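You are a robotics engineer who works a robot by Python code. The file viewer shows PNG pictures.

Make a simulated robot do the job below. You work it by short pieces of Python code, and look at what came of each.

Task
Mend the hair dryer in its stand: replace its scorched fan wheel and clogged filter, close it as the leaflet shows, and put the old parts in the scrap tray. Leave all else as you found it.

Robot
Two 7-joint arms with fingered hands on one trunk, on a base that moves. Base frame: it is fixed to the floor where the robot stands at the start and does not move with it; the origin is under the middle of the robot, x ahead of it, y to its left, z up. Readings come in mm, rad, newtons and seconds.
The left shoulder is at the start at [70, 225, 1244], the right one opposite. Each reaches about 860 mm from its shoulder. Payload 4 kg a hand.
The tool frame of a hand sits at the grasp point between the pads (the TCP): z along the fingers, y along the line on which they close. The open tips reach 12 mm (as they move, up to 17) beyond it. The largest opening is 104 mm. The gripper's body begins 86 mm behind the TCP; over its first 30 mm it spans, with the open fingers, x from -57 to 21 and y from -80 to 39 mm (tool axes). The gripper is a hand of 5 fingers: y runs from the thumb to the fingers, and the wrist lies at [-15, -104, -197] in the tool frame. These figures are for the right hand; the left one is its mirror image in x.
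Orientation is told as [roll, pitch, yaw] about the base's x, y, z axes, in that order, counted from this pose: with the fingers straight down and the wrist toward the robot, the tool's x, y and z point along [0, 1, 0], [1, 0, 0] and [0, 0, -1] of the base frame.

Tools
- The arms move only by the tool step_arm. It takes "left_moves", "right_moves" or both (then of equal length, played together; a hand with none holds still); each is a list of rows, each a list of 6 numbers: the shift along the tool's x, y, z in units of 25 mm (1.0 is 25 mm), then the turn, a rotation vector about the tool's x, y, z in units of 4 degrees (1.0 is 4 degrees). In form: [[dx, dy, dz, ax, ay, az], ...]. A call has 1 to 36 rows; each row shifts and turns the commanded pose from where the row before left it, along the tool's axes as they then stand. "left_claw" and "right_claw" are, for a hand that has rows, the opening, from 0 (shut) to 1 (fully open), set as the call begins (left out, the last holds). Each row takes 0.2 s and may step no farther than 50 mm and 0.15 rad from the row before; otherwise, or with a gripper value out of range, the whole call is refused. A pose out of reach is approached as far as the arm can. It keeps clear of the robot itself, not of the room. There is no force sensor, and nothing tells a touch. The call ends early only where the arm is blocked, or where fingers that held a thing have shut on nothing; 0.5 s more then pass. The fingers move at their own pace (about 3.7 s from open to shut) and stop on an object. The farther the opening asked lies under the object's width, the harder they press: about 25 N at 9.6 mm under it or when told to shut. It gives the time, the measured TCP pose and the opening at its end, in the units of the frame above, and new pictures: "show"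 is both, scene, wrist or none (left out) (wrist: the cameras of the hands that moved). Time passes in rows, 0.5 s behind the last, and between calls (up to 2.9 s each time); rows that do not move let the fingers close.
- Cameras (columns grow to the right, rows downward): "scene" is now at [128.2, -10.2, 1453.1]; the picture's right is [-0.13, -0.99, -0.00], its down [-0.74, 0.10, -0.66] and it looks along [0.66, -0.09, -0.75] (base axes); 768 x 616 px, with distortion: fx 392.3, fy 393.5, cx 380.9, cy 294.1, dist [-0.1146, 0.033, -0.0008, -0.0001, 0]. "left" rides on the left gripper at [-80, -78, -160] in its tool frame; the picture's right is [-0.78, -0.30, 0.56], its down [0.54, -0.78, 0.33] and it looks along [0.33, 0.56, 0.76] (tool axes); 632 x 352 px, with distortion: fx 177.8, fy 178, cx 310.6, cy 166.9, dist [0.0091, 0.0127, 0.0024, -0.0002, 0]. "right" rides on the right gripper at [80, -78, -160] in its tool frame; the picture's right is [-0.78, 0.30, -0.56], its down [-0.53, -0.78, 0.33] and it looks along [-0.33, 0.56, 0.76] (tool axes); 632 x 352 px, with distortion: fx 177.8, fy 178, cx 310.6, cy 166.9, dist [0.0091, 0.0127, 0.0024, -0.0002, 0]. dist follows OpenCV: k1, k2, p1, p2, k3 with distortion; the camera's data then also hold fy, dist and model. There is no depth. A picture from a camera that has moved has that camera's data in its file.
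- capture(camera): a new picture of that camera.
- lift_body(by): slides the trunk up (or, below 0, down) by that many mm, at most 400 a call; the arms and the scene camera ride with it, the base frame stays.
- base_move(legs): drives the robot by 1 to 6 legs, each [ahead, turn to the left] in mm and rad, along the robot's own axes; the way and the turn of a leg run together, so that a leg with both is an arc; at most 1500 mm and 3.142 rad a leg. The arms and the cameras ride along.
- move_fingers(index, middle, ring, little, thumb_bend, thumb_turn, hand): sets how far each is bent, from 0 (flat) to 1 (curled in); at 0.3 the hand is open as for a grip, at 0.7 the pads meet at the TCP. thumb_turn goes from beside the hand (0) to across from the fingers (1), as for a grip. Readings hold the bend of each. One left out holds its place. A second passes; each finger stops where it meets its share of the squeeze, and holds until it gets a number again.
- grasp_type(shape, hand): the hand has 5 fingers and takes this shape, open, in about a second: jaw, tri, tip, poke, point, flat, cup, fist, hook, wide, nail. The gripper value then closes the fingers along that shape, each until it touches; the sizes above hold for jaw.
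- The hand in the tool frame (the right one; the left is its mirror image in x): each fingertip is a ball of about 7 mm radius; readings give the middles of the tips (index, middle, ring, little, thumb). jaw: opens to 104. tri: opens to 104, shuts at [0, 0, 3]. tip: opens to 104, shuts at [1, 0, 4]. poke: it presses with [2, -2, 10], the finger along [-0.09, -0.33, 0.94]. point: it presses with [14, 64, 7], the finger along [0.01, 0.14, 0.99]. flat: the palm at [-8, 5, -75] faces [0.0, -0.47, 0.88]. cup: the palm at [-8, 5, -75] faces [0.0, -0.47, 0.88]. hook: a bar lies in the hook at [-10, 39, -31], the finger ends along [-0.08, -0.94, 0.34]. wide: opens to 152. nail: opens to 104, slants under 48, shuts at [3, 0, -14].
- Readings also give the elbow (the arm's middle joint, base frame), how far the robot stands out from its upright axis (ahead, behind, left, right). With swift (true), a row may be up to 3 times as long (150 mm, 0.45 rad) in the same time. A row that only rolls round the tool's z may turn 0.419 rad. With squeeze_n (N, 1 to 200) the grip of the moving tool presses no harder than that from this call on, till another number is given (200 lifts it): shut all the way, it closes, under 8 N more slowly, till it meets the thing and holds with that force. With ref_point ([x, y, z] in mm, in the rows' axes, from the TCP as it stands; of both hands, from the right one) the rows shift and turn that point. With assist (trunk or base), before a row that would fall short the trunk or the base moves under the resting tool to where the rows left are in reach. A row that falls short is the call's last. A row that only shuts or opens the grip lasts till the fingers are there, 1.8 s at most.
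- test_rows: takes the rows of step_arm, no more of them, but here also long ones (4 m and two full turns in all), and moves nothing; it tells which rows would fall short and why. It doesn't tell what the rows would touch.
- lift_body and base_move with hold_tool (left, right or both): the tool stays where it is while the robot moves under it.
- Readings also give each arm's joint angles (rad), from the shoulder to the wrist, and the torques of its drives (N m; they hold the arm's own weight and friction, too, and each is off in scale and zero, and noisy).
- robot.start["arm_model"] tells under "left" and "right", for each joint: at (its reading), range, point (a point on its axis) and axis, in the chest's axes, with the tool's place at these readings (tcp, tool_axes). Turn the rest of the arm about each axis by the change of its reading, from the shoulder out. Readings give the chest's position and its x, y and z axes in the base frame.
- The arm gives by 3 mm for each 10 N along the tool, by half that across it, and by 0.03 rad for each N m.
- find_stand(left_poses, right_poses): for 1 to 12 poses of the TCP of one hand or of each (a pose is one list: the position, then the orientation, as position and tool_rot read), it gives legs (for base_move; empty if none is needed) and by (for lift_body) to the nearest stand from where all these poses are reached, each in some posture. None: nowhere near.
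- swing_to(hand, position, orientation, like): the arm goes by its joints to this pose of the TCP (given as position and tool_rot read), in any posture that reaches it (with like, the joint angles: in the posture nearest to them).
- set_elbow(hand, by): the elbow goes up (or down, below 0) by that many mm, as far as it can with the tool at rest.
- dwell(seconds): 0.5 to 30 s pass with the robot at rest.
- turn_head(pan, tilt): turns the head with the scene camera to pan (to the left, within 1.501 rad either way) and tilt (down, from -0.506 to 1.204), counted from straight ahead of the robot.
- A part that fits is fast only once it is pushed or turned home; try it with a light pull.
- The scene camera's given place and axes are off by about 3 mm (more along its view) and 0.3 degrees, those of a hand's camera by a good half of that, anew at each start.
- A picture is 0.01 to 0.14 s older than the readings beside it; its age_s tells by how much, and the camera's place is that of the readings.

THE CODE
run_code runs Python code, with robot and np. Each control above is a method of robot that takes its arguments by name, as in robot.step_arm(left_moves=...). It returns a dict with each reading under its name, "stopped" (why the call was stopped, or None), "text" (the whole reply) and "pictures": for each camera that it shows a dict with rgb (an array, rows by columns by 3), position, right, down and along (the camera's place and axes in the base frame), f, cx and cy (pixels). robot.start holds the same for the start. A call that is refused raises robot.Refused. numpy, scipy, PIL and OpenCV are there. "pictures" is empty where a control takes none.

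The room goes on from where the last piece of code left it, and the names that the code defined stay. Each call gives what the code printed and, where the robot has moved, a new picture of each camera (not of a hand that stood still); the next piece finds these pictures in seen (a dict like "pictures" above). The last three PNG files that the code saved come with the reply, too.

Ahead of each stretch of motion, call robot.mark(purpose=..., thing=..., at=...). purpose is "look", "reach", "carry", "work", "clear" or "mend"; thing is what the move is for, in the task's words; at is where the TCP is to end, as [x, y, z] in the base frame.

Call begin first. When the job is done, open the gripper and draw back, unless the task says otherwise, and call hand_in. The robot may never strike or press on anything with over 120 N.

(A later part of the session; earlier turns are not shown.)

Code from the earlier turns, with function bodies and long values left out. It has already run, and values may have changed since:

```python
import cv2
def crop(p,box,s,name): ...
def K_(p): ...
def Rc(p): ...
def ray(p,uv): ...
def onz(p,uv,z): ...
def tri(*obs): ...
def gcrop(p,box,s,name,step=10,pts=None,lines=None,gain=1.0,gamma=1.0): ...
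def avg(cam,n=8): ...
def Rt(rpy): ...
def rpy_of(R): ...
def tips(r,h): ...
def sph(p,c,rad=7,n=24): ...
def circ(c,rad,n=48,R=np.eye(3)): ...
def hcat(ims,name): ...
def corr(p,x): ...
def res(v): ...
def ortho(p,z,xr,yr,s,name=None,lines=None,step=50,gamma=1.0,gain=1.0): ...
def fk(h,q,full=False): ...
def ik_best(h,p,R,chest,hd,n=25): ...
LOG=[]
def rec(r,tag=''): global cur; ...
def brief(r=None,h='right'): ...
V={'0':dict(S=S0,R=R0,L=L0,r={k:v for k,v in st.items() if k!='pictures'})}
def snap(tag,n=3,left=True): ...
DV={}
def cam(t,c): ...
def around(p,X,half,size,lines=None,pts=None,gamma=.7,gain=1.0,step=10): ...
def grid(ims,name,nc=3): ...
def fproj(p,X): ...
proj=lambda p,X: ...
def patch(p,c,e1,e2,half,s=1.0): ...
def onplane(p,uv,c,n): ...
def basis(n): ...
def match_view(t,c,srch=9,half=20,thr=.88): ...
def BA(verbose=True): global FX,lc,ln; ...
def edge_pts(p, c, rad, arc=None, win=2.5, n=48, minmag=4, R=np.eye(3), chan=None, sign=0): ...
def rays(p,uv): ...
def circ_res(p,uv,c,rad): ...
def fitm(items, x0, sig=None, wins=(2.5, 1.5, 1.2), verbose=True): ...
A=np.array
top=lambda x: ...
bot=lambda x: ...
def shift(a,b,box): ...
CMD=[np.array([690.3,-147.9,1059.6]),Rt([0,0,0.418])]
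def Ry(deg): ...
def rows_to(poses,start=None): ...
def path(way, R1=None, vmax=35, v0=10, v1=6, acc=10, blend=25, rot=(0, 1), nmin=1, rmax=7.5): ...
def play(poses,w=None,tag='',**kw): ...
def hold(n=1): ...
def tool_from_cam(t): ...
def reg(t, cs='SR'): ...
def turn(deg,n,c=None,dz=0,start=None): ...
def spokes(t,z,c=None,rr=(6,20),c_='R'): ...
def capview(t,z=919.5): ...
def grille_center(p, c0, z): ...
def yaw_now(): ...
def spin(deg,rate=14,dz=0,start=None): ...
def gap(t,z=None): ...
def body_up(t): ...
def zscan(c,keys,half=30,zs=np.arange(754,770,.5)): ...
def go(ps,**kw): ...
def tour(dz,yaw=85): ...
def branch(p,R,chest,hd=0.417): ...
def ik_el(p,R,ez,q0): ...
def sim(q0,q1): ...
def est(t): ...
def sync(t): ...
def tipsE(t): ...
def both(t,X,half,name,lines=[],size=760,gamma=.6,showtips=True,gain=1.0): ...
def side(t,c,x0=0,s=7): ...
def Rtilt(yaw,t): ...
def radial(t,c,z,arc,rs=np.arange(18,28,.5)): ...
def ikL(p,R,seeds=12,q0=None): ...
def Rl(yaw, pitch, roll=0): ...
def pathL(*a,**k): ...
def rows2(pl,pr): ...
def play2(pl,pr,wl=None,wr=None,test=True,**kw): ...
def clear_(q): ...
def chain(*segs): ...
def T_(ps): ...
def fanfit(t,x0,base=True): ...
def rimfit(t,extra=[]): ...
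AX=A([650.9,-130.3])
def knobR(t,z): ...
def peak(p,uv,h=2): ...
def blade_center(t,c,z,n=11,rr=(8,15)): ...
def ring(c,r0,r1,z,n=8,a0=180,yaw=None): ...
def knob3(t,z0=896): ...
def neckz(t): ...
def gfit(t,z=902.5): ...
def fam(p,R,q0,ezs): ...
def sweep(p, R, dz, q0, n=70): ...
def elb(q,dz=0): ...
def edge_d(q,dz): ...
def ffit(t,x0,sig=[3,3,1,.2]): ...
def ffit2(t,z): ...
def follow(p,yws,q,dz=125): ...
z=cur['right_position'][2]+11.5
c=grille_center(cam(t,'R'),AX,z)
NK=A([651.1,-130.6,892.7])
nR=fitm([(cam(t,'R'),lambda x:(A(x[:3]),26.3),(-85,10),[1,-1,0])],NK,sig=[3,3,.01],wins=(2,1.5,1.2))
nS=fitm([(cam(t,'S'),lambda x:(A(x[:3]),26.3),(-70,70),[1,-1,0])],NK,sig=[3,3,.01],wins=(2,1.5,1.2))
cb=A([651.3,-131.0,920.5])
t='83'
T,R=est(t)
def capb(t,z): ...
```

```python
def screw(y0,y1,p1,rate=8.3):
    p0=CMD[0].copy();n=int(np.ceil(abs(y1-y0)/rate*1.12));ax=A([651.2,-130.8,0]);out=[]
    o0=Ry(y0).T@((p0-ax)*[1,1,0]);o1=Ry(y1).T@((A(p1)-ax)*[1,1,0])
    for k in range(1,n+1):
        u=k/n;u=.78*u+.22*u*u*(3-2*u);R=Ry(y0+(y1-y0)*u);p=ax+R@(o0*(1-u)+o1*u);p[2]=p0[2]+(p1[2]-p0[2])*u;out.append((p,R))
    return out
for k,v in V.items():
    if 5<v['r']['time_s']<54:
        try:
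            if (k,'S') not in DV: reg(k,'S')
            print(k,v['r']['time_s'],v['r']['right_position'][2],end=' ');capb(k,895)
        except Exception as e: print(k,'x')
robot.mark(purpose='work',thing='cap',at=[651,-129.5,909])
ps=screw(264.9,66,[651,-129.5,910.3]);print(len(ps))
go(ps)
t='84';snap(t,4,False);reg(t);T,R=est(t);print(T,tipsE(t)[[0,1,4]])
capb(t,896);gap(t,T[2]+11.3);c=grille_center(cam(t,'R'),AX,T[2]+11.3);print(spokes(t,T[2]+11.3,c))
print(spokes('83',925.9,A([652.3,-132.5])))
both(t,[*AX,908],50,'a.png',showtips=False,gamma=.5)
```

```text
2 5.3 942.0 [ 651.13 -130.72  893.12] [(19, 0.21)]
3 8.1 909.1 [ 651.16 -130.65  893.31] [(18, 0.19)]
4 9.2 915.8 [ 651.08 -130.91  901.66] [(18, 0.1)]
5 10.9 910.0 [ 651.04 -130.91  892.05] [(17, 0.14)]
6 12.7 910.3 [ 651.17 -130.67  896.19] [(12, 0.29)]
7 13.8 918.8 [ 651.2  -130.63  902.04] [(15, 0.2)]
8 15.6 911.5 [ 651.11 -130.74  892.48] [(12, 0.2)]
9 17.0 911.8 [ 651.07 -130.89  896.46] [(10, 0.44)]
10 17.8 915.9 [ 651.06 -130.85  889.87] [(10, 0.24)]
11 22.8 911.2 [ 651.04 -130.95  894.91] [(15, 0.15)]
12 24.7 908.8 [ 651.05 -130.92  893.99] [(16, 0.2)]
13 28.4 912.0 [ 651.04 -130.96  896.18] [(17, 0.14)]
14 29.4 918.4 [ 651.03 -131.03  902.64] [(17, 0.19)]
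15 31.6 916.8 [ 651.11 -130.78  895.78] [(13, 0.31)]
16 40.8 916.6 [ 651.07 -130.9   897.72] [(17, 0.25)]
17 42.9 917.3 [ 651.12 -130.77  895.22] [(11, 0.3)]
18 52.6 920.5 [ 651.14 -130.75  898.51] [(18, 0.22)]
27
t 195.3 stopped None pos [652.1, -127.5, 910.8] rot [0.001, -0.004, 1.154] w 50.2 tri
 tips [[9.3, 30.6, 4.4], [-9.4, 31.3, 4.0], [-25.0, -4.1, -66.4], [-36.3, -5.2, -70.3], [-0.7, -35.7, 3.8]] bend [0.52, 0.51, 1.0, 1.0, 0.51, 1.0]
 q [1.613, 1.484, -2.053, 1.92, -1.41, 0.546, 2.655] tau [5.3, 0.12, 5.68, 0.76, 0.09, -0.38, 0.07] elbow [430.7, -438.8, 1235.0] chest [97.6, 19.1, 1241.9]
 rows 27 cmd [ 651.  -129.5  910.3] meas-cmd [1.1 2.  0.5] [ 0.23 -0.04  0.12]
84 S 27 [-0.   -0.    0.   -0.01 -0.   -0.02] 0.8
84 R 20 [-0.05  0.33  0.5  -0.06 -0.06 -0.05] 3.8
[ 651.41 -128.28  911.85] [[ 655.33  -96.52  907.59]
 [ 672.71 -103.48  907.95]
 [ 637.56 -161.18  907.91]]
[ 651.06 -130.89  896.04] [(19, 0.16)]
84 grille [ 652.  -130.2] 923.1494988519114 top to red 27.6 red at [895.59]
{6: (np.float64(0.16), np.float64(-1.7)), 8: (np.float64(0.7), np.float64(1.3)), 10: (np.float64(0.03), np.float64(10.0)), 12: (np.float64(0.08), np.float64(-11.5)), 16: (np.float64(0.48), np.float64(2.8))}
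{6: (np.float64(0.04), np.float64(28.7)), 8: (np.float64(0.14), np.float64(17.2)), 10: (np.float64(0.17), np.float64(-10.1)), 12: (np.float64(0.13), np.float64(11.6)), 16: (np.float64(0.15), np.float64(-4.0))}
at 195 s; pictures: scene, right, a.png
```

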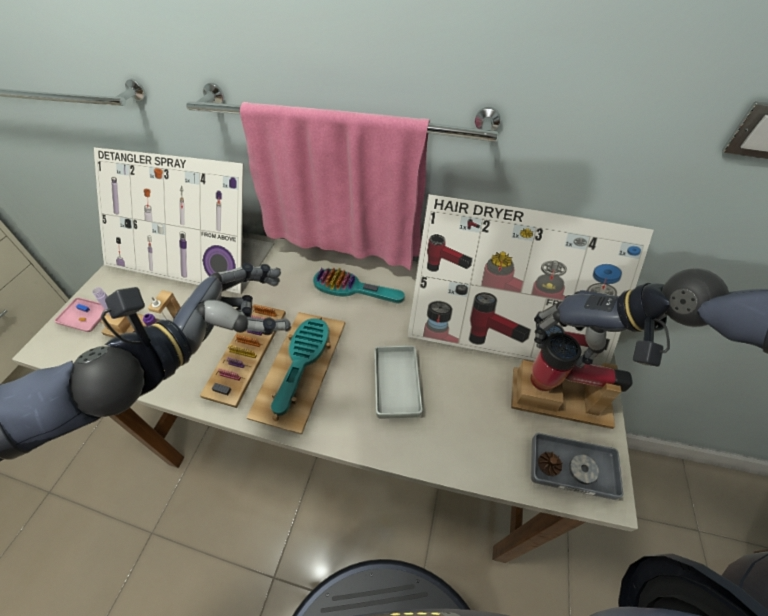

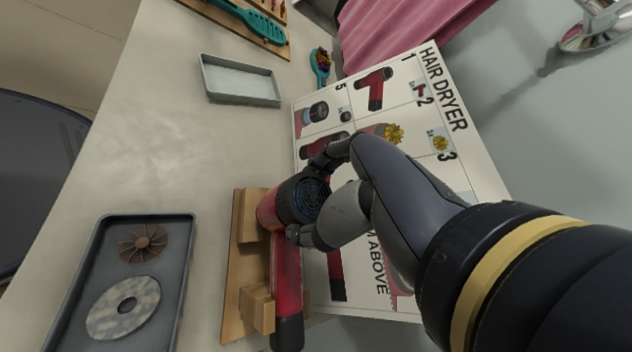

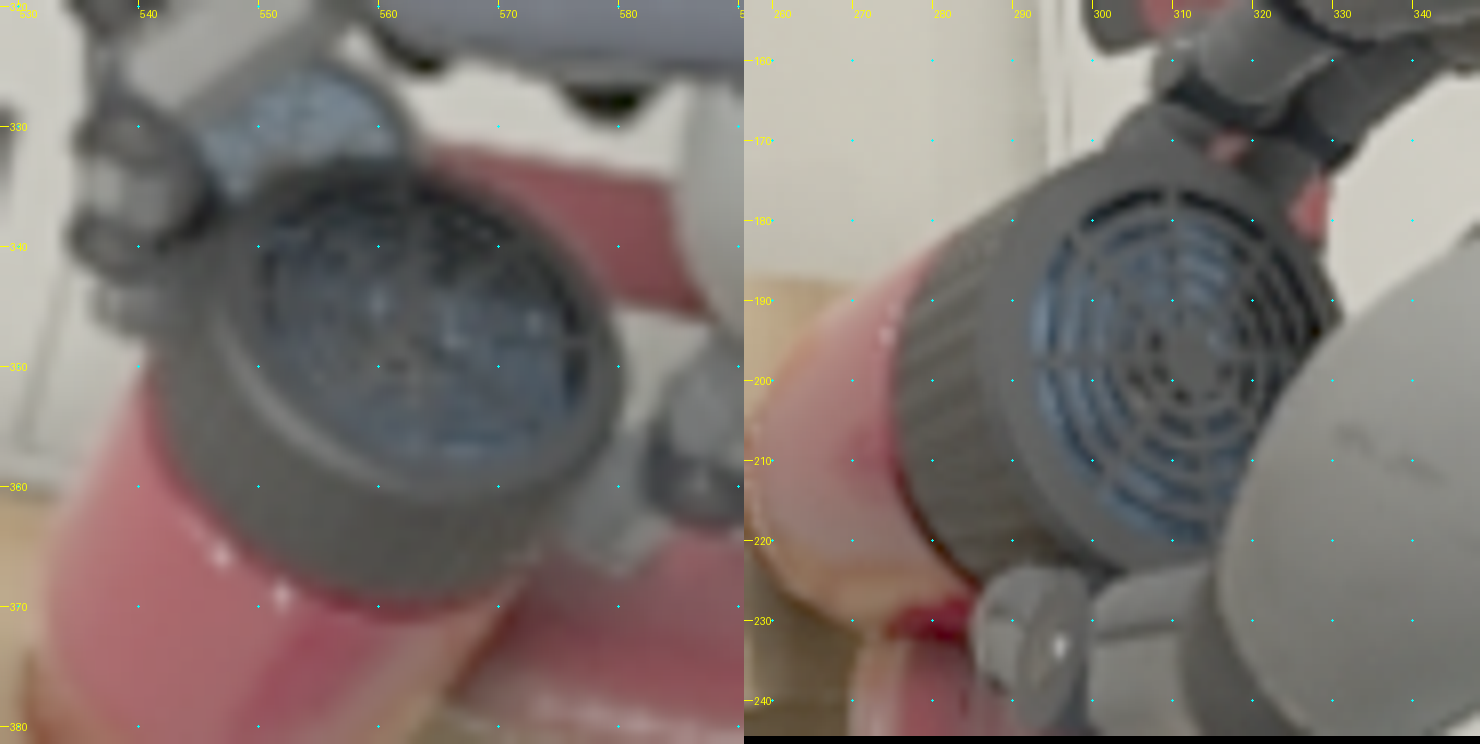

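```python
def windback(y0,y1,p1):
    p0=CMD[0].copy();mid=A([651.3,-131.3,p1[2]]);out=[(p0+(mid-p0)*u,Ry(y0+a)) for u,a in ((.2,0),(.5,0),(.8,1),(1,6))]
    out+=spin(y1-y0-12,17,start=out[-1]);out+=[(A(p1,float),Ry(y1))];return out
def plan2(y0,y1,y2,pa,pb):
    sv=list(CMD);a=windback(y0,y1,pa);CMD[:]=list(a[-1]);b=screw(y1,y2,pb);CMD[:]=sv;return a,b
a,b=plan2(66,265,66,[651.6,-132.3,911.0],[650.8,-130.2,908.3])
print(len(a),len(b),T_(a));print(robot.test_rows(right_moves=rows_to(a+b[1::2]+b[-1:]))['text'][:300])
go(a,w=75)
t='85';snap(t,3,False);reg(t,'S');T,R=est(t);print(T);capb(t,896)
print(np.linalg.norm(tipsE(t)[[0,1,4],:2]-[651.2,-130.8],axis=1))
both(t,[*AX,908],55,'a.png',showtips=False,gamma=.5)
```

```text
19 27 every row is in reach
every row is in reach
right fingertips at the last pose, as now bent (base frame): [[654.0, -97.0, 904.0], [671.0, -104.0, 904.0], [671.0, -142.0, 974.0], [682.0, -148.0, 978.0], [635.0, -161.0, 905.0]]
t 200.3 stopped None pos [650.3, -130.2, 909.9] rot [-0.004, -0.003, -1.653] w 75.1 tri
 tips [[9.2, 43.8, 3.9], [-8.6, 43.8, 3.8], [-25.0, -7.1, -55.9], [-37.3, -7.7, -61.6], [0.9, -45.7, 3.5]] bend [0.41, 0.41, 0.95, 0.96, 0.41, 0.99]
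 q [1.684, 0.859, -2.161, 1.773, -1.7, 1.702, -0.154] tau [13.44, -0.01, 5.21, 0.21, -0.22, 0.52, -0.02] elbow [557.7, -280.3, 1261.5] chest [97.0, 20.7, 1243.4]
 rows 19 cmd [ 651.6 -132.3  911. ] meas-cmd [-1.3  2.1 -1.1] [-0.15  0.24  0.29]
85 S 19 [-0.06  0.01 -0.14 -0.01  0.01 -0.01] 1.1
[ 650.07 -131.48  910.37]
[ 651.08 -130.88  897.05] [(19, 0.34)]
[45.31 45.62 44.92]
at 200 s; pictures: scene, right, a.png
```

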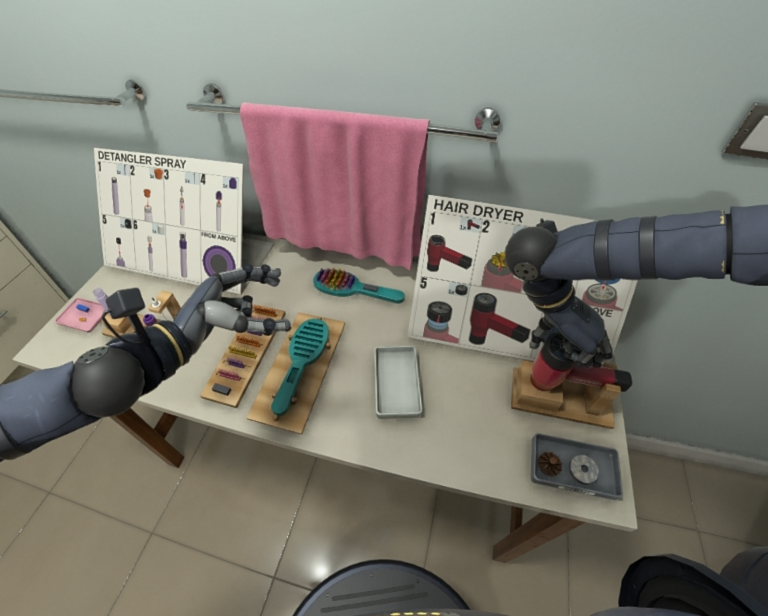

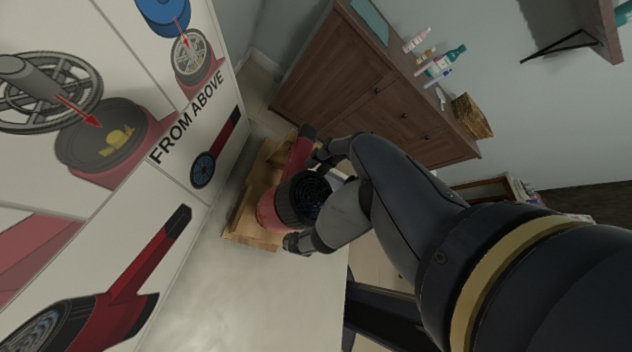

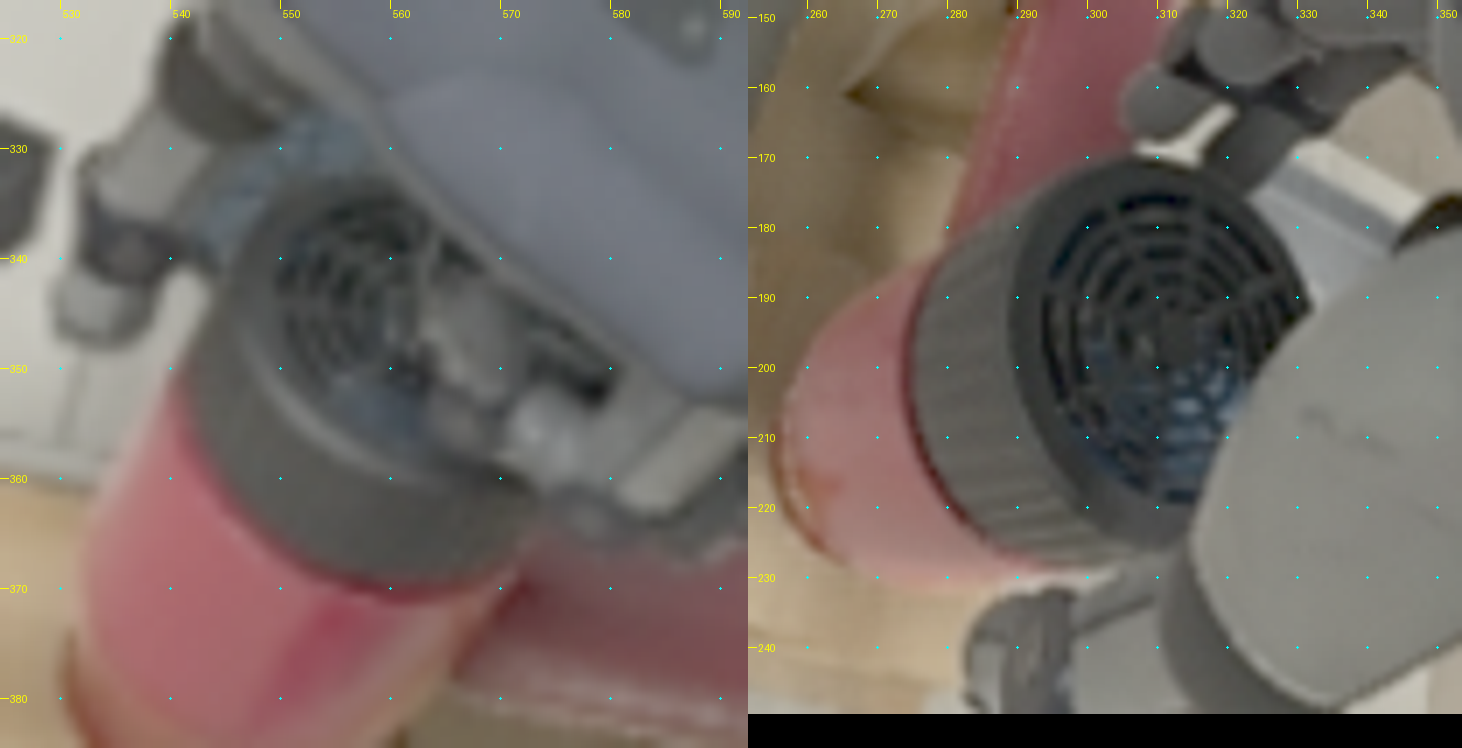

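```python
play(hold(1),w=0,squeeze_n=15)
go(screw(265,66,[650.8,-130.2,908.0]))
t='86';snap(t,4,False);reg(t);T,R=est(t);print(T,tipsE(t)[[0,1,4]])
capb(t,895);gap(t,T[2]+12.3);c=grille_center(cam(t,'R'),AX,T[2]+12.3);print(spokes(t,T[2]+12.3,c))
both(t,[*AX,908],50,'a.png',showtips=False,gamma=.5)
for tt,r in LOG:
    if 7<r['time_s']<19: print(r['time_s'],np.degrees(r['right_tool_rot'][2]).round(1),r['right_joint torques'][4:],r['right_width'],r['right_fingertips'][0],r['right_fingertips'][1],r['right_fingertips'][4])
```

```text
t 202.6 stopped None pos [651.3, -132.0, 910.0] rot [-0.005, -0.001, -1.657] w 50.8 tri
 tips [[9.3, 31.2, 3.7], [-8.8, 32.6, 3.4], [-25.1, -5.4, -63.6], [-36.7, -5.4, -70.4], [0.2, -36.0, 2.9]] bend [0.51, 0.51, 1.0, 1.0, 0.51, 1.0]
 q [1.684, 0.859, -2.161, 1.772, -1.696, 1.703, -0.152] tau [14.96, 0.16, 6.45, 0.09, -0.28, 0.97, 0.01] elbow [559.7, -280.0, 1258.6] chest [98.0, 20.5, 1243.2]
 rows 1 cmd [ 651.6 -132.3  911. ] meas-cmd [-0.3  0.3 -1. ] [-0.03  0.29  0.06]
t 208.3 stopped None pos [650.0, -129.6, 908.0] rot [0.003, -0.001, 1.15] w 49.4 tri
 tips [[9.3, 31.2, 3.7], [-8.8, 32.6, 3.4], [-25.1, -3.5, -64.8], [-37.3, -6.3, -70.3], [0.2, -36.0, 2.9]] bend [0.51, 0.51, 1.0, 1.0, 0.52, 1.0]
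 q [1.587, 1.484, -2.037, 1.92, -1.422, 0.539, 2.663] tau [8.55, 1.27, 7.63, 1.42, 0.25, -0.83, 0.09] elbow [429.1, -436.6, 1234.6] chest [98.1, 20.4, 1243.2]
 rows 27 cmd [ 650.8 -130.2  908. ] meas-cmd [-0.8  0.6  0. ] [ 0.12  0.13 -0.11]
86 S 27 [ 0.03 -0.01  0.06 -0.01 -0.01 -0.01] 0.8
86 R 20 [-0.47  0.59 -0.35 -0.06 -0.08 -0.05] 4.1
[ 650.61 -129.39  908.53] [[ 654.88  -97.11  904.87]
 [ 671.97 -103.24  905.13]
 [ 635.7  -162.16  905.61]]
[ 651.06 -130.87  893.21] [(17, 0.18)]
86 grille [ 651.6 -130.5] 920.8289740411625 top to red 27.4 red at [893.44]
{6: (np.float64(0.75), np.float64(28.8)), 8: (np.float64(1.37), np.float64(-12.0)), 10: (np.float64(0.31), np.float64(-3.6)), 12: (np.float64(0.16), np.float64(-6.0)), 16: (np.float64(0.54), np.float64(8.6))}
8.1 79.9 [0.12, 0.38, 0.05] 51.2 [8.9, 33.5, 3.3] [-9.5, 31.1, 3.6] [-0.5, -34.3, 3.1]
9.2 80.0 [0.31, 0.78, 0.08] 49.5 [8.9, 33.5, 3.3] [-9.5, 31.1, 3.6] [-0.5, -34.3, 3.1]
10.9 93.5 [0.16, 0.59, -0.14] 49.5 [8.4, 33.0, 4.7] [-8.4, 30.5, 4.6] [3.7, -34.7, 3.1]
12.7 123.7 [0.38, 0.34, 0.04] 48.5 [8.6, 32.4, 4.0] [-8.2, 32.0, 3.7] [-1.1, -35.1, 3.1]
13.8 123.7 [0.64, 0.73, 0.08] 49.2 [8.6, 32.4, 4.0] [-8.2, 32.0, 3.7] [-0.2, -35.5, 2.3]
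15.6 148.2 [0.18, 0.6, 0.11] 49.2 [8.5, 34.3, 4.9] [-8.2, 32.0, 3.7] [1.3, -34.9, 2.6]
17.0 174.9 [-0.12, 0.89, 0.02] 49.2 [8.5, 34.3, 4.9] [-8.2, 32.0, 3.7] [1.3, -34.9, 2.6]
17.8 174.9 [0.57, 0.98, 0.05] 49.2 [8.5, 34.3, 4.9] [-8.2, 32.0, 3.7] [1.3, -34.9, 2.6]
18.5 174.9 [0.01, 0.61, 0.01] 49.2 [8.5, 34.3, 4.9] [-8.2, 32.0, 3.7] [1.3, -34.9, 2.6]
at 208 s; pictures: scene, right, a.png
```

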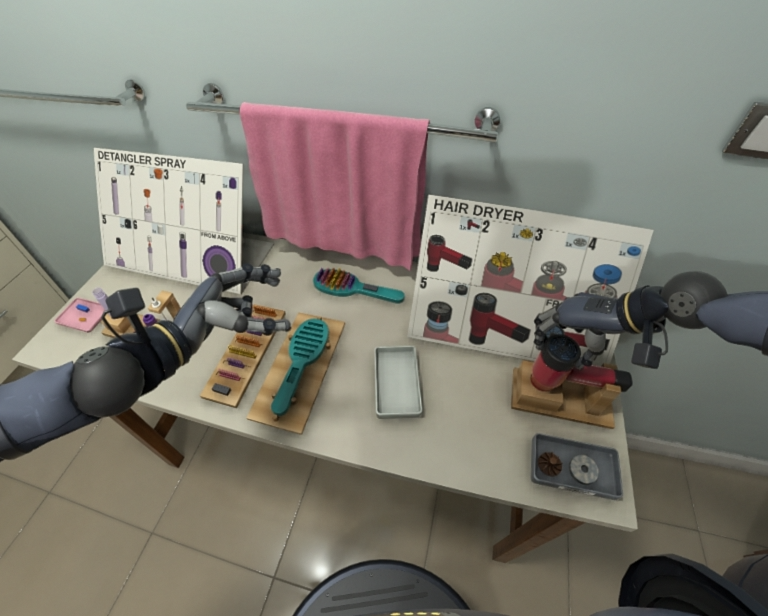

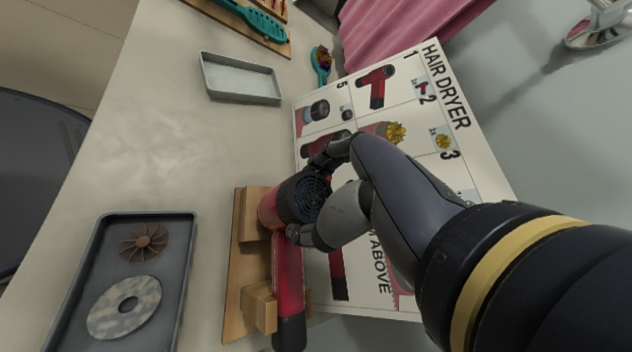

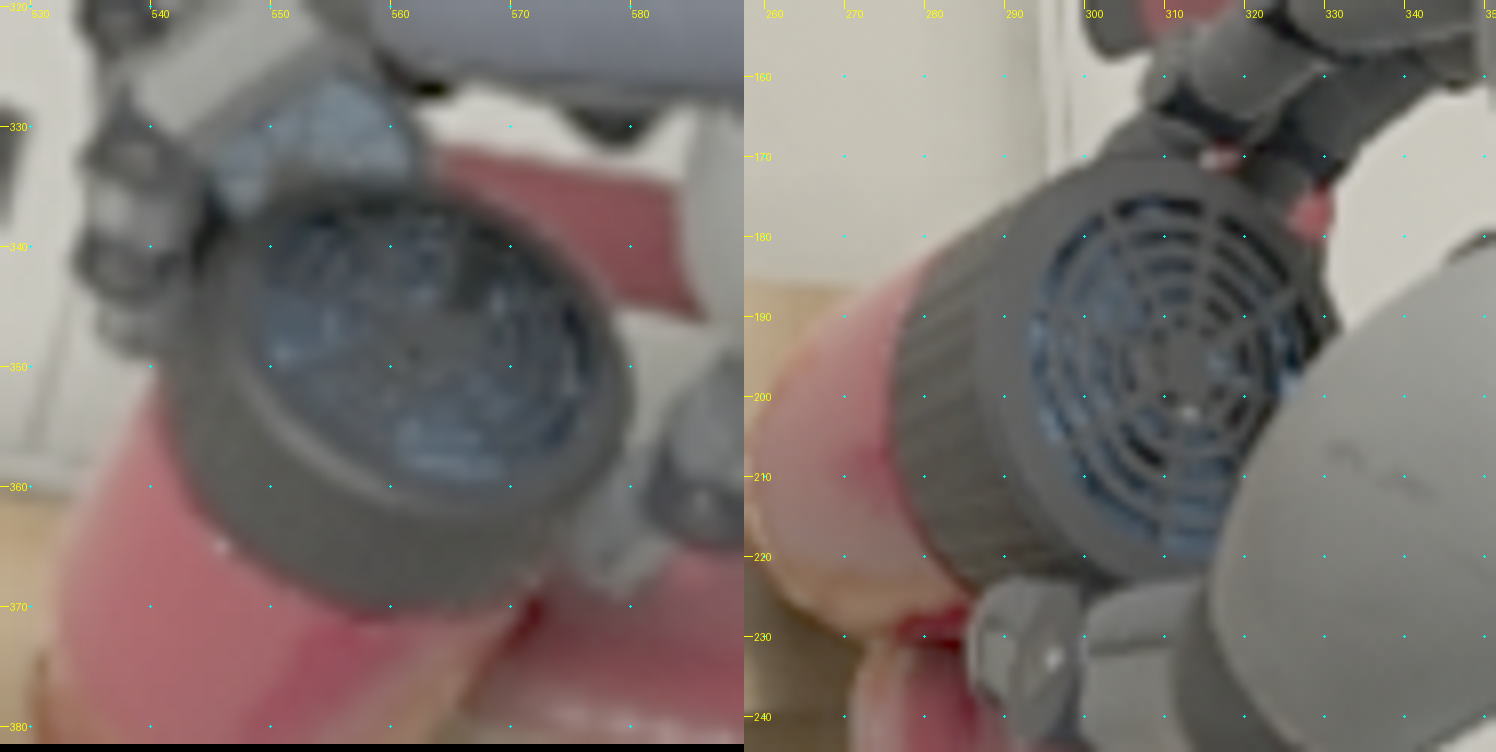

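```python
a=windback(66,262,[651.9,-132.3,909.8]);go(a,w=75)
play(hold(1),w=0,squeeze_n=18)
th0=cur['right_fingertips'][4][0];YW=262
def offs(y):
    u=(262-y)/196;o=(1-u)*(Ry(262).T@A([.7,-1.5,0]))+u*(Ry(66).T@A([-.4,.6,0]));p=A([651.2,-130.8,0])+Ry(y)@o;p[2]=909.0-2.2*u;return p
def on(y):
    global YW
    go(screw(YW,y,offs(y)));YW=y
    d=cur['right_fingertips'][4][0]-th0;print('== yaw',y,'turned',262-y,'thumb',round(d,1),'tau7',cur['right_joint torques'][6]);return d,cur['right_joint torques'][6]
for y in (188,153,120):
    d,t7=on(y)
    if d<-2.2 or t7>.2: break
t='87';snap(t,4,False);reg(t);T,R=est(t);print(T,tipsE(t)[[0,1,4]])
capb(t,893);c=grille_center(cam(t,'R'),AX,T[2]+12);print(c,spokes(t,T[2]+12,c))
both(t,[*AX,908],50,'a.png',showtips=False,gamma=.5)
```

```text
t 213.4 stopped None pos [650.6, -130.3, 911.4] rot [-0.003, 0.004, -1.716] w 74.8 tri
 tips [[9.2, 44.4, 4.0], [-9.3, 44.0, 3.6], [-24.9, -7.2, -54.9], [-37.2, -8.2, -61.5], [0.0, -45.0, 2.6]] bend [0.41, 0.41, 0.95, 0.96, 0.42, 0.99]
 q [1.677, 0.855, -2.15, 1.745, -1.665, 1.705, -0.12] tau [12.93, -0.58, 5.72, -0.29, -0.05, 0.65, 0.06] elbow [556.5, -283.3, 1258.6] chest [97.8, 19.7, 1244.0]
 rows 19 cmd [ 651.9 -132.3  909.8] meas-cmd [-1.3  2.   1.6] [ 0.25  0.14 -0.32]
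t 215.1 stopped None pos [650.5, -130.4, 911.2] rot [-0.003, 0.006, -1.714] w 50.2 tri
 tips [[9.2, 32.3, 3.6], [-9.1, 32.8, 3.9], [-24.3, -6.9, -60.7], [-35.3, -7.9, -65.5], [0.2, -35.0, 3.5]] bend [0.5, 0.5, 0.99, 0.99, 0.52, 1.0]
 q [1.676, 0.855, -2.15, 1.747, -1.667, 1.705, -0.12] tau [13.92, 0.33, 5.82, -0.23, -0.19, 0.62, 0.03] elbow [556.5, -283.3, 1258.6] chest [97.7, 19.6, 1244.0]
 rows 1 cmd [ 651.9 -132.3  909.8] meas-cmd [-1.4  1.9  1.4] [ 0.36  0.12 -0.2 ]
t 217.6 stopped None pos [649.0, -130.2, 909.6] rot [-0.001, 0.002, -3.005] w 49.8 tri
 tips [[9.2, 32.3, 3.6], [-9.1, 32.8, 3.9], [-25.0, -4.8, -64.5], [-37.3, -5.6, -71.1], [0.2, -35.0, 3.5]] bend [0.51, 0.5, 1.0, 1.0, 0.52, 1.0]
 q [1.559, 0.927, -1.993, 1.379, -1.084, 1.653, 0.644] tau [11.87, 0.72, 5.66, -0.35, 0.54, 0.12, -0.01] elbow [552.6, -303.7, 1233.6] chest [97.1, 19.8, 1244.2]
 rows 10 cmd [ 650.31 -131.72  908.17] meas-cmd [-1.31  1.52  1.43] [ 0.07 -0.11 -0.17]
== yaw 188 turned 74 thumb 0.0 tau7 -0.01
t 219.6 stopped None pos [648.9, -131.0, 909.2] rot [-0.002, 0.001, 2.671] w 50.0 tri
 tips [[9.2, 32.3, 3.6], [-9.1, 32.8, 3.9], [-24.9, -4.2, -65.1], [-37.3, -5.6, -71.1], [0.8, -35.2, 2.7]] bend [0.51, 0.5, 1.0, 1.0, 0.52, 1.0]
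 q [1.546, 1.063, -1.979, 1.4, -0.901, 1.433, 1.037] tau [10.72, 0.79, 5.21, -0.23, 0.4, -0.06, -0.06] elbow [526.9, -342.2, 1235.5] chest [96.7, 19.5, 1245.0]
 rows 5 cmd [ 650.12 -131.08  907.78] meas-cmd [-1.22  0.08  1.42] [ 0.08 -0.1   0.04]
== yaw 153 turned 109 thumb 0.6 tau7 -0.06
t 221.1 stopped None pos [649.4, -131.0, 908.9] rot [-0.004, -0.003, 2.104] w 49.8 tri
 tips [[9.2, 32.3, 3.6], [-7.0, 33.4, 3.7], [-24.9, -4.2, -65.1], [-37.3, -5.6, -71.1], [-3.8, -35.9, 2.3]] bend [0.51, 0.5, 1.0, 1.0, 0.51, 1.0]
 q [1.534, 1.237, -1.958, 1.543, -0.853, 1.121, 1.45] tau [8.14, 0.91, 5.79, -0.31, 0.44, -0.5, 0.16] elbow [489.0, -385.4, 1234.7] chest [96.7, 19.4, 1244.9]
 rows 5 cmd [ 650.27 -130.57  907.41] meas-cmd [-0.87 -0.43  1.49] [ 0.26 -0.11  0.55]
== yaw 120 turned 142 thumb -4.0 tau7 0.16
87 S 26 [ 0.14  0.06  0.14 -0.   -0.   -0.01] 2.8
87 R few 1
[ 649.9  -130.82  908.77] [[ 625.57 -107.67  905.21]
 [ 638.96  -98.49  905.17]
 [ 671.42 -159.8   906.39]]
[ 651.16 -130.69  894.91] [(11, 0.51)]
[ 653.4 -130.3] {6: (np.float64(0.23), np.float64(6.9)), 8: (np.float64(0.87), np.float64(-15.8)), 10: (np.float64(0.08), np.float64(1.7)), 12: (np.float64(0.08), np.float64(-14.5)), 16: (np.float64(0.55), np.float64(6.7))}
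at 221 s; pictures: scene, right, a.png
```

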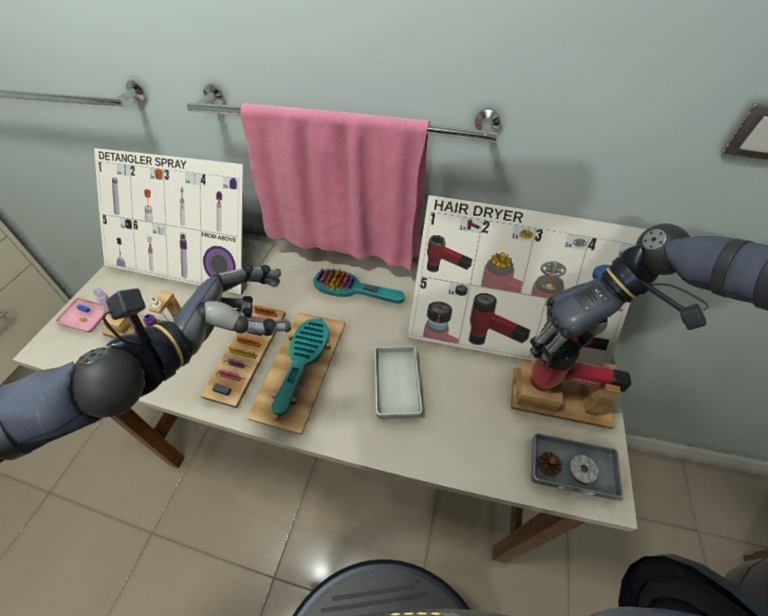

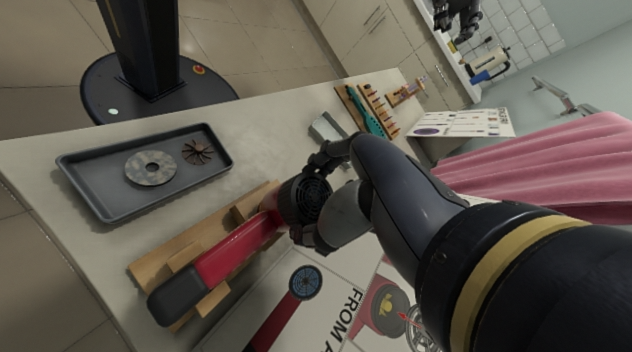

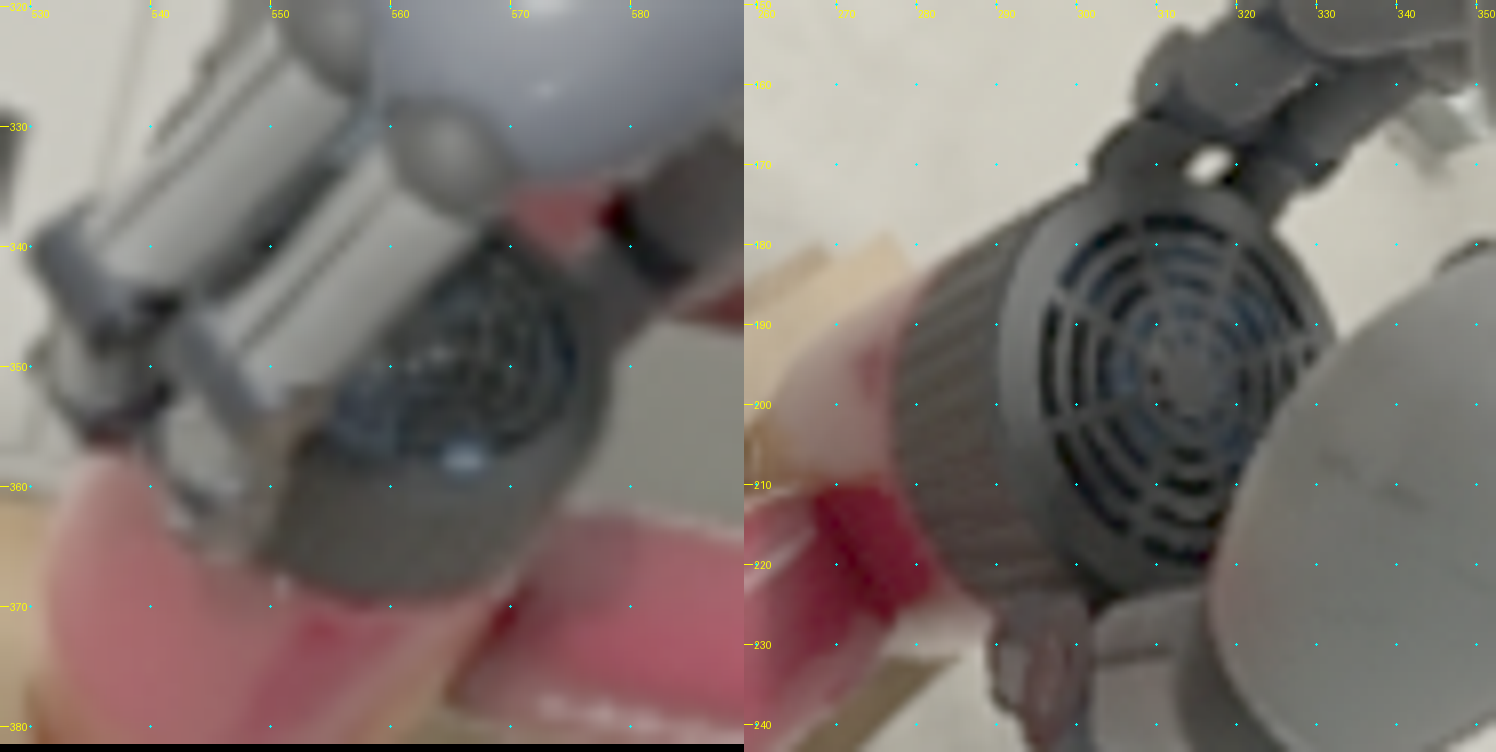

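```python
on(110)
t='88';snap(t,4,False);reg(t);T,R=est(t);print(T,tipsE(t)[[0,1,4]])
capb(t,893);c=grille_center(cam(t,'R'),AX,T[2]+12);print(c,spokes(t,T[2]+12,c))
both(t,[*AX,908],50,'a.png',showtips=False,gamma=.5)
hcat([around(cam(k,'S'),A([650,-190,830]),120,720,gamma=.8) for k in ('79',t)],'b.png')
for nm,bx in (('stand',(510,395,560,425)),('handle end',(605,365,635,395)),('fork',(585,385,620,425)),('tray',(530,430,625,500))): print(nm,shift(V['79']['S'],V[t]['S'],bx))
```

```text
t 222.0 stopped None pos [648.4, -131.3, 908.8] rot [-0.001, -0.003, 1.937] w 49.0 tri
 tips [[8.0, 31.4, 4.0], [-7.0, 33.4, 3.7], [-24.9, -4.2, -65.1], [-37.3, -5.6, -71.1], [-3.8, -35.9, 2.3]] bend [0.51, 0.5, 1.0, 1.0, 0.51, 1.0]
 q [1.534, 1.292, -1.962, 1.602, -0.871, 1.014, 1.592] tau [7.97, 1.59, 5.85, -0.45, 0.31, -0.81, 0.23] elbow [481.1, -397.7, 1230.9] chest [96.4, 19.5, 1244.9]
 rows 2 cmd [ 650.36 -130.46  907.29] meas-cmd [-1.96 -0.84  1.51] [0.18 0.01 0.98]
== yaw 110 turned 152 thumb -4.0 tau7 0.23
88 S 26 [ 0.08  0.04  0.05 -0.01  0.01 -0.02] 2.3
88 R 5 [-0.07  0.25  0.4  -0.02 -0.03  0.05] 1.9
[ 648.96 -130.83  908.76] [[ 630.3  -104.33  904.86]
 [ 643.61  -97.12  905.15]
 [ 665.28 -163.03  906.35]]
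[ 651.17 -130.68  895.11] [(12, 0.44)]
[ 653.3 -130.1] {6: (np.float64(0.25), np.float64(-6.7)), 8: (np.float64(0.98), np.float64(-21.8)), 10: (np.float64(0.24), np.float64(7.2)), 12: (np.float64(0.11), np.float64(7.6)), 16: (np.float64(0.38), np.float64(2.5))}
stand (0.999, array([-0.1 ,  0.01]))
handle end (0.938, array([-0.56,  0.32]))
fork (0.995, array([-0.23, -0.02]))
tray (0.998, array([-0.2 , -0.11]))
at 222 s; pictures: scene, right, a.png, b.png
```

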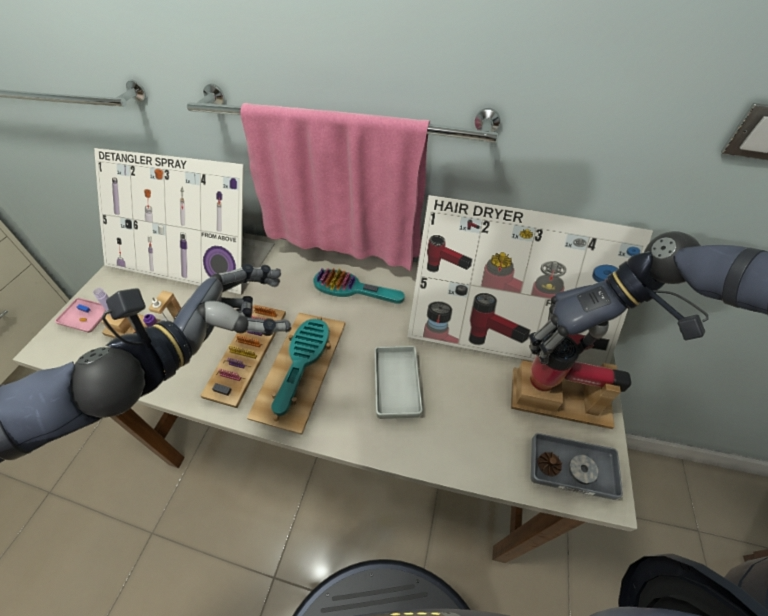

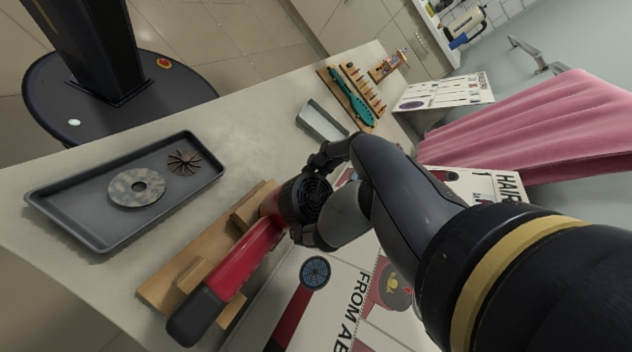

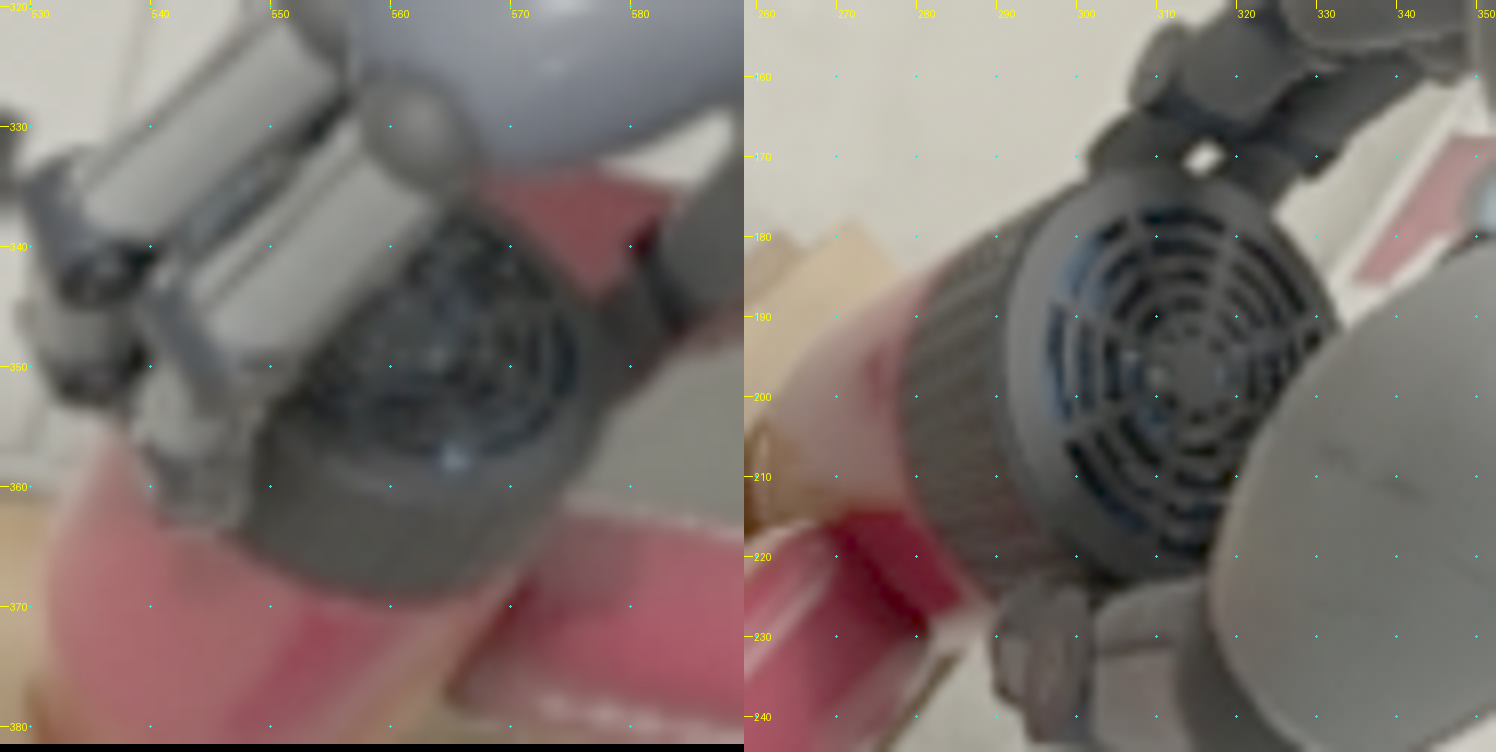

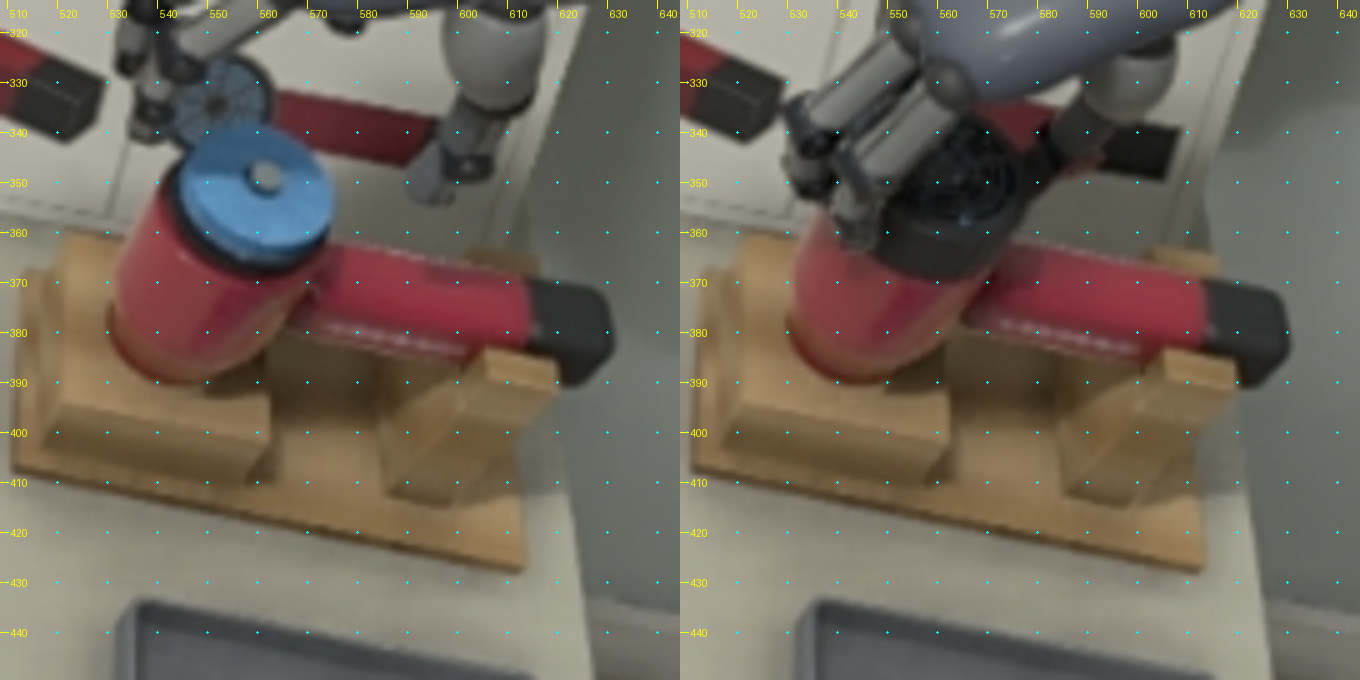

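```python
def on2(y,d):
    global YW
    go(screw(YW,y,offs(y)+d));YW=y
    print('== yaw',y,'thumb',round(cur['right_fingertips'][4][0]-th0,1),'tau7',cur['right_joint torques'][6])
on2(100,A([-1.3,-.3,0]))
t='89';snap(t,4,False);reg(t);T,R=est(t);print(T,tipsE(t)[[0,1,4]])
capb(t,893);c=grille_center(cam(t,'R'),AX,T[2]+12);print(c,spokes(t,T[2]+12,c))
def sp2(t,z):
    # spoke angle from the outer, well seen part of the grille
    p=cam(t,'R');c=grille_center(p,AX,z);az=np.arctan2(p['position'][1]-c[1],p['position'][0]-c[0])
    th=az+np.radians(np.arange(-225,45,.5));rs=np.arange(10,21.5,.3)
    X=np.array([[c[0]+r*np.cos(a),c[1]+r*np.sin(a),z] for r in rs for a in th]);uv=fproj(p,X).astype(np.float32)
    I=cv2.remap(p['f32'][...,0].astype(np.float32),uv[:,0].reshape(len(rs),-1),uv[:,1].reshape(len(rs),-1),cv2.INTER_CUBIC);I=np.minimum(I,np.percentile(I,90)).mean(0)
    from scipy.ndimage import gaussian_filter1d as gf
    I=I-gf(I,20);ang=np.arange(0,45,.25);sc=[I@np.exp(-.5*(((np.degrees(th)-a+22.5)%45-22.5)/2.5)**2) for a in ang];return ang[int(np.argmax(sc))],round(max(sc),1)
for k,z in (('81',787.5),('83',926),('84',923.1),('85',923),('86',920.8),('87',920),('88',920),('89',920)): print(k,sp2(k,z))
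both(t,[*AX,908],50,'a.png',showtips=False,gamma=.5)
```

```text
t 222.9 stopped None pos [645.9, -129.2, 908.1] rot [0.001, -0.001, 1.768] w 48.0 tri
 tips [[8.2, 30.5, 3.6], [-7.1, 34.3, 4.0], [-24.9, -4.2, -65.1], [-37.3, -5.6, -71.1], [-3.8, -35.9, 2.3]] bend [0.53, 0.5, 1.0, 1.0, 0.52, 1.0]
 q [1.539, 1.346, -1.969, 1.676, -0.915, 0.899, 1.751] tau [7.8, 1.57, 6.02, -0.32, 0.38, -1.1, 0.4] elbow [466.2, -413.0, 1234.9] chest [96.5, 19.1, 1244.9]
 rows 2 cmd [ 649.15 -130.66  907.18] meas-cmd [-3.25  1.46  0.92] [0.05 0.07 1.3 ]
== yaw 100 thumb -4.0 tau7 0.4
89 S 25 [-0.02  0.02 -0.04 -0.01  0.   -0.  ] 0.4
89 R 7 [-0.27  0.09  0.95 -0.02 -0.12 -0.  ] 2.7
[ 646.6  -130.32  908.89] [[ 632.63 -101.99  905.38]
 [ 646.9   -95.29  904.95]
 [ 657.28 -164.8   906.51]]
[ 651.18 -130.68  898.12] [(12, 0.5)]
[ 655.  -129.3] {6: (np.float64(0.18), np.float64(24.7)), 8: (np.float64(0.47), np.float64(-18.7)), 10: (np.float64(0.2), np.float64(10.0)), 12: (np.float64(0.24), np.float64(-14.6)), 16: (np.float64(0.43), np.float64(1.6))}
81 (np.float64(35.25), np.float64(56.5))
83 (np.float64(21.5), np.float64(89.5))
84 (np.float64(4.5), np.float64(195.3))
85 (np.float64(6.5), np.float64(89.4))
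86 (np.float64(31.5), np.float64(269.5))
87 (np.float64(29.25), np.float64(286.3))
88 (np.float64(24.25), np.float64(288.1))
89 (np.float64(24.25), np.float64(221.9))
at 223 s; pictures: scene, right, a.png
```

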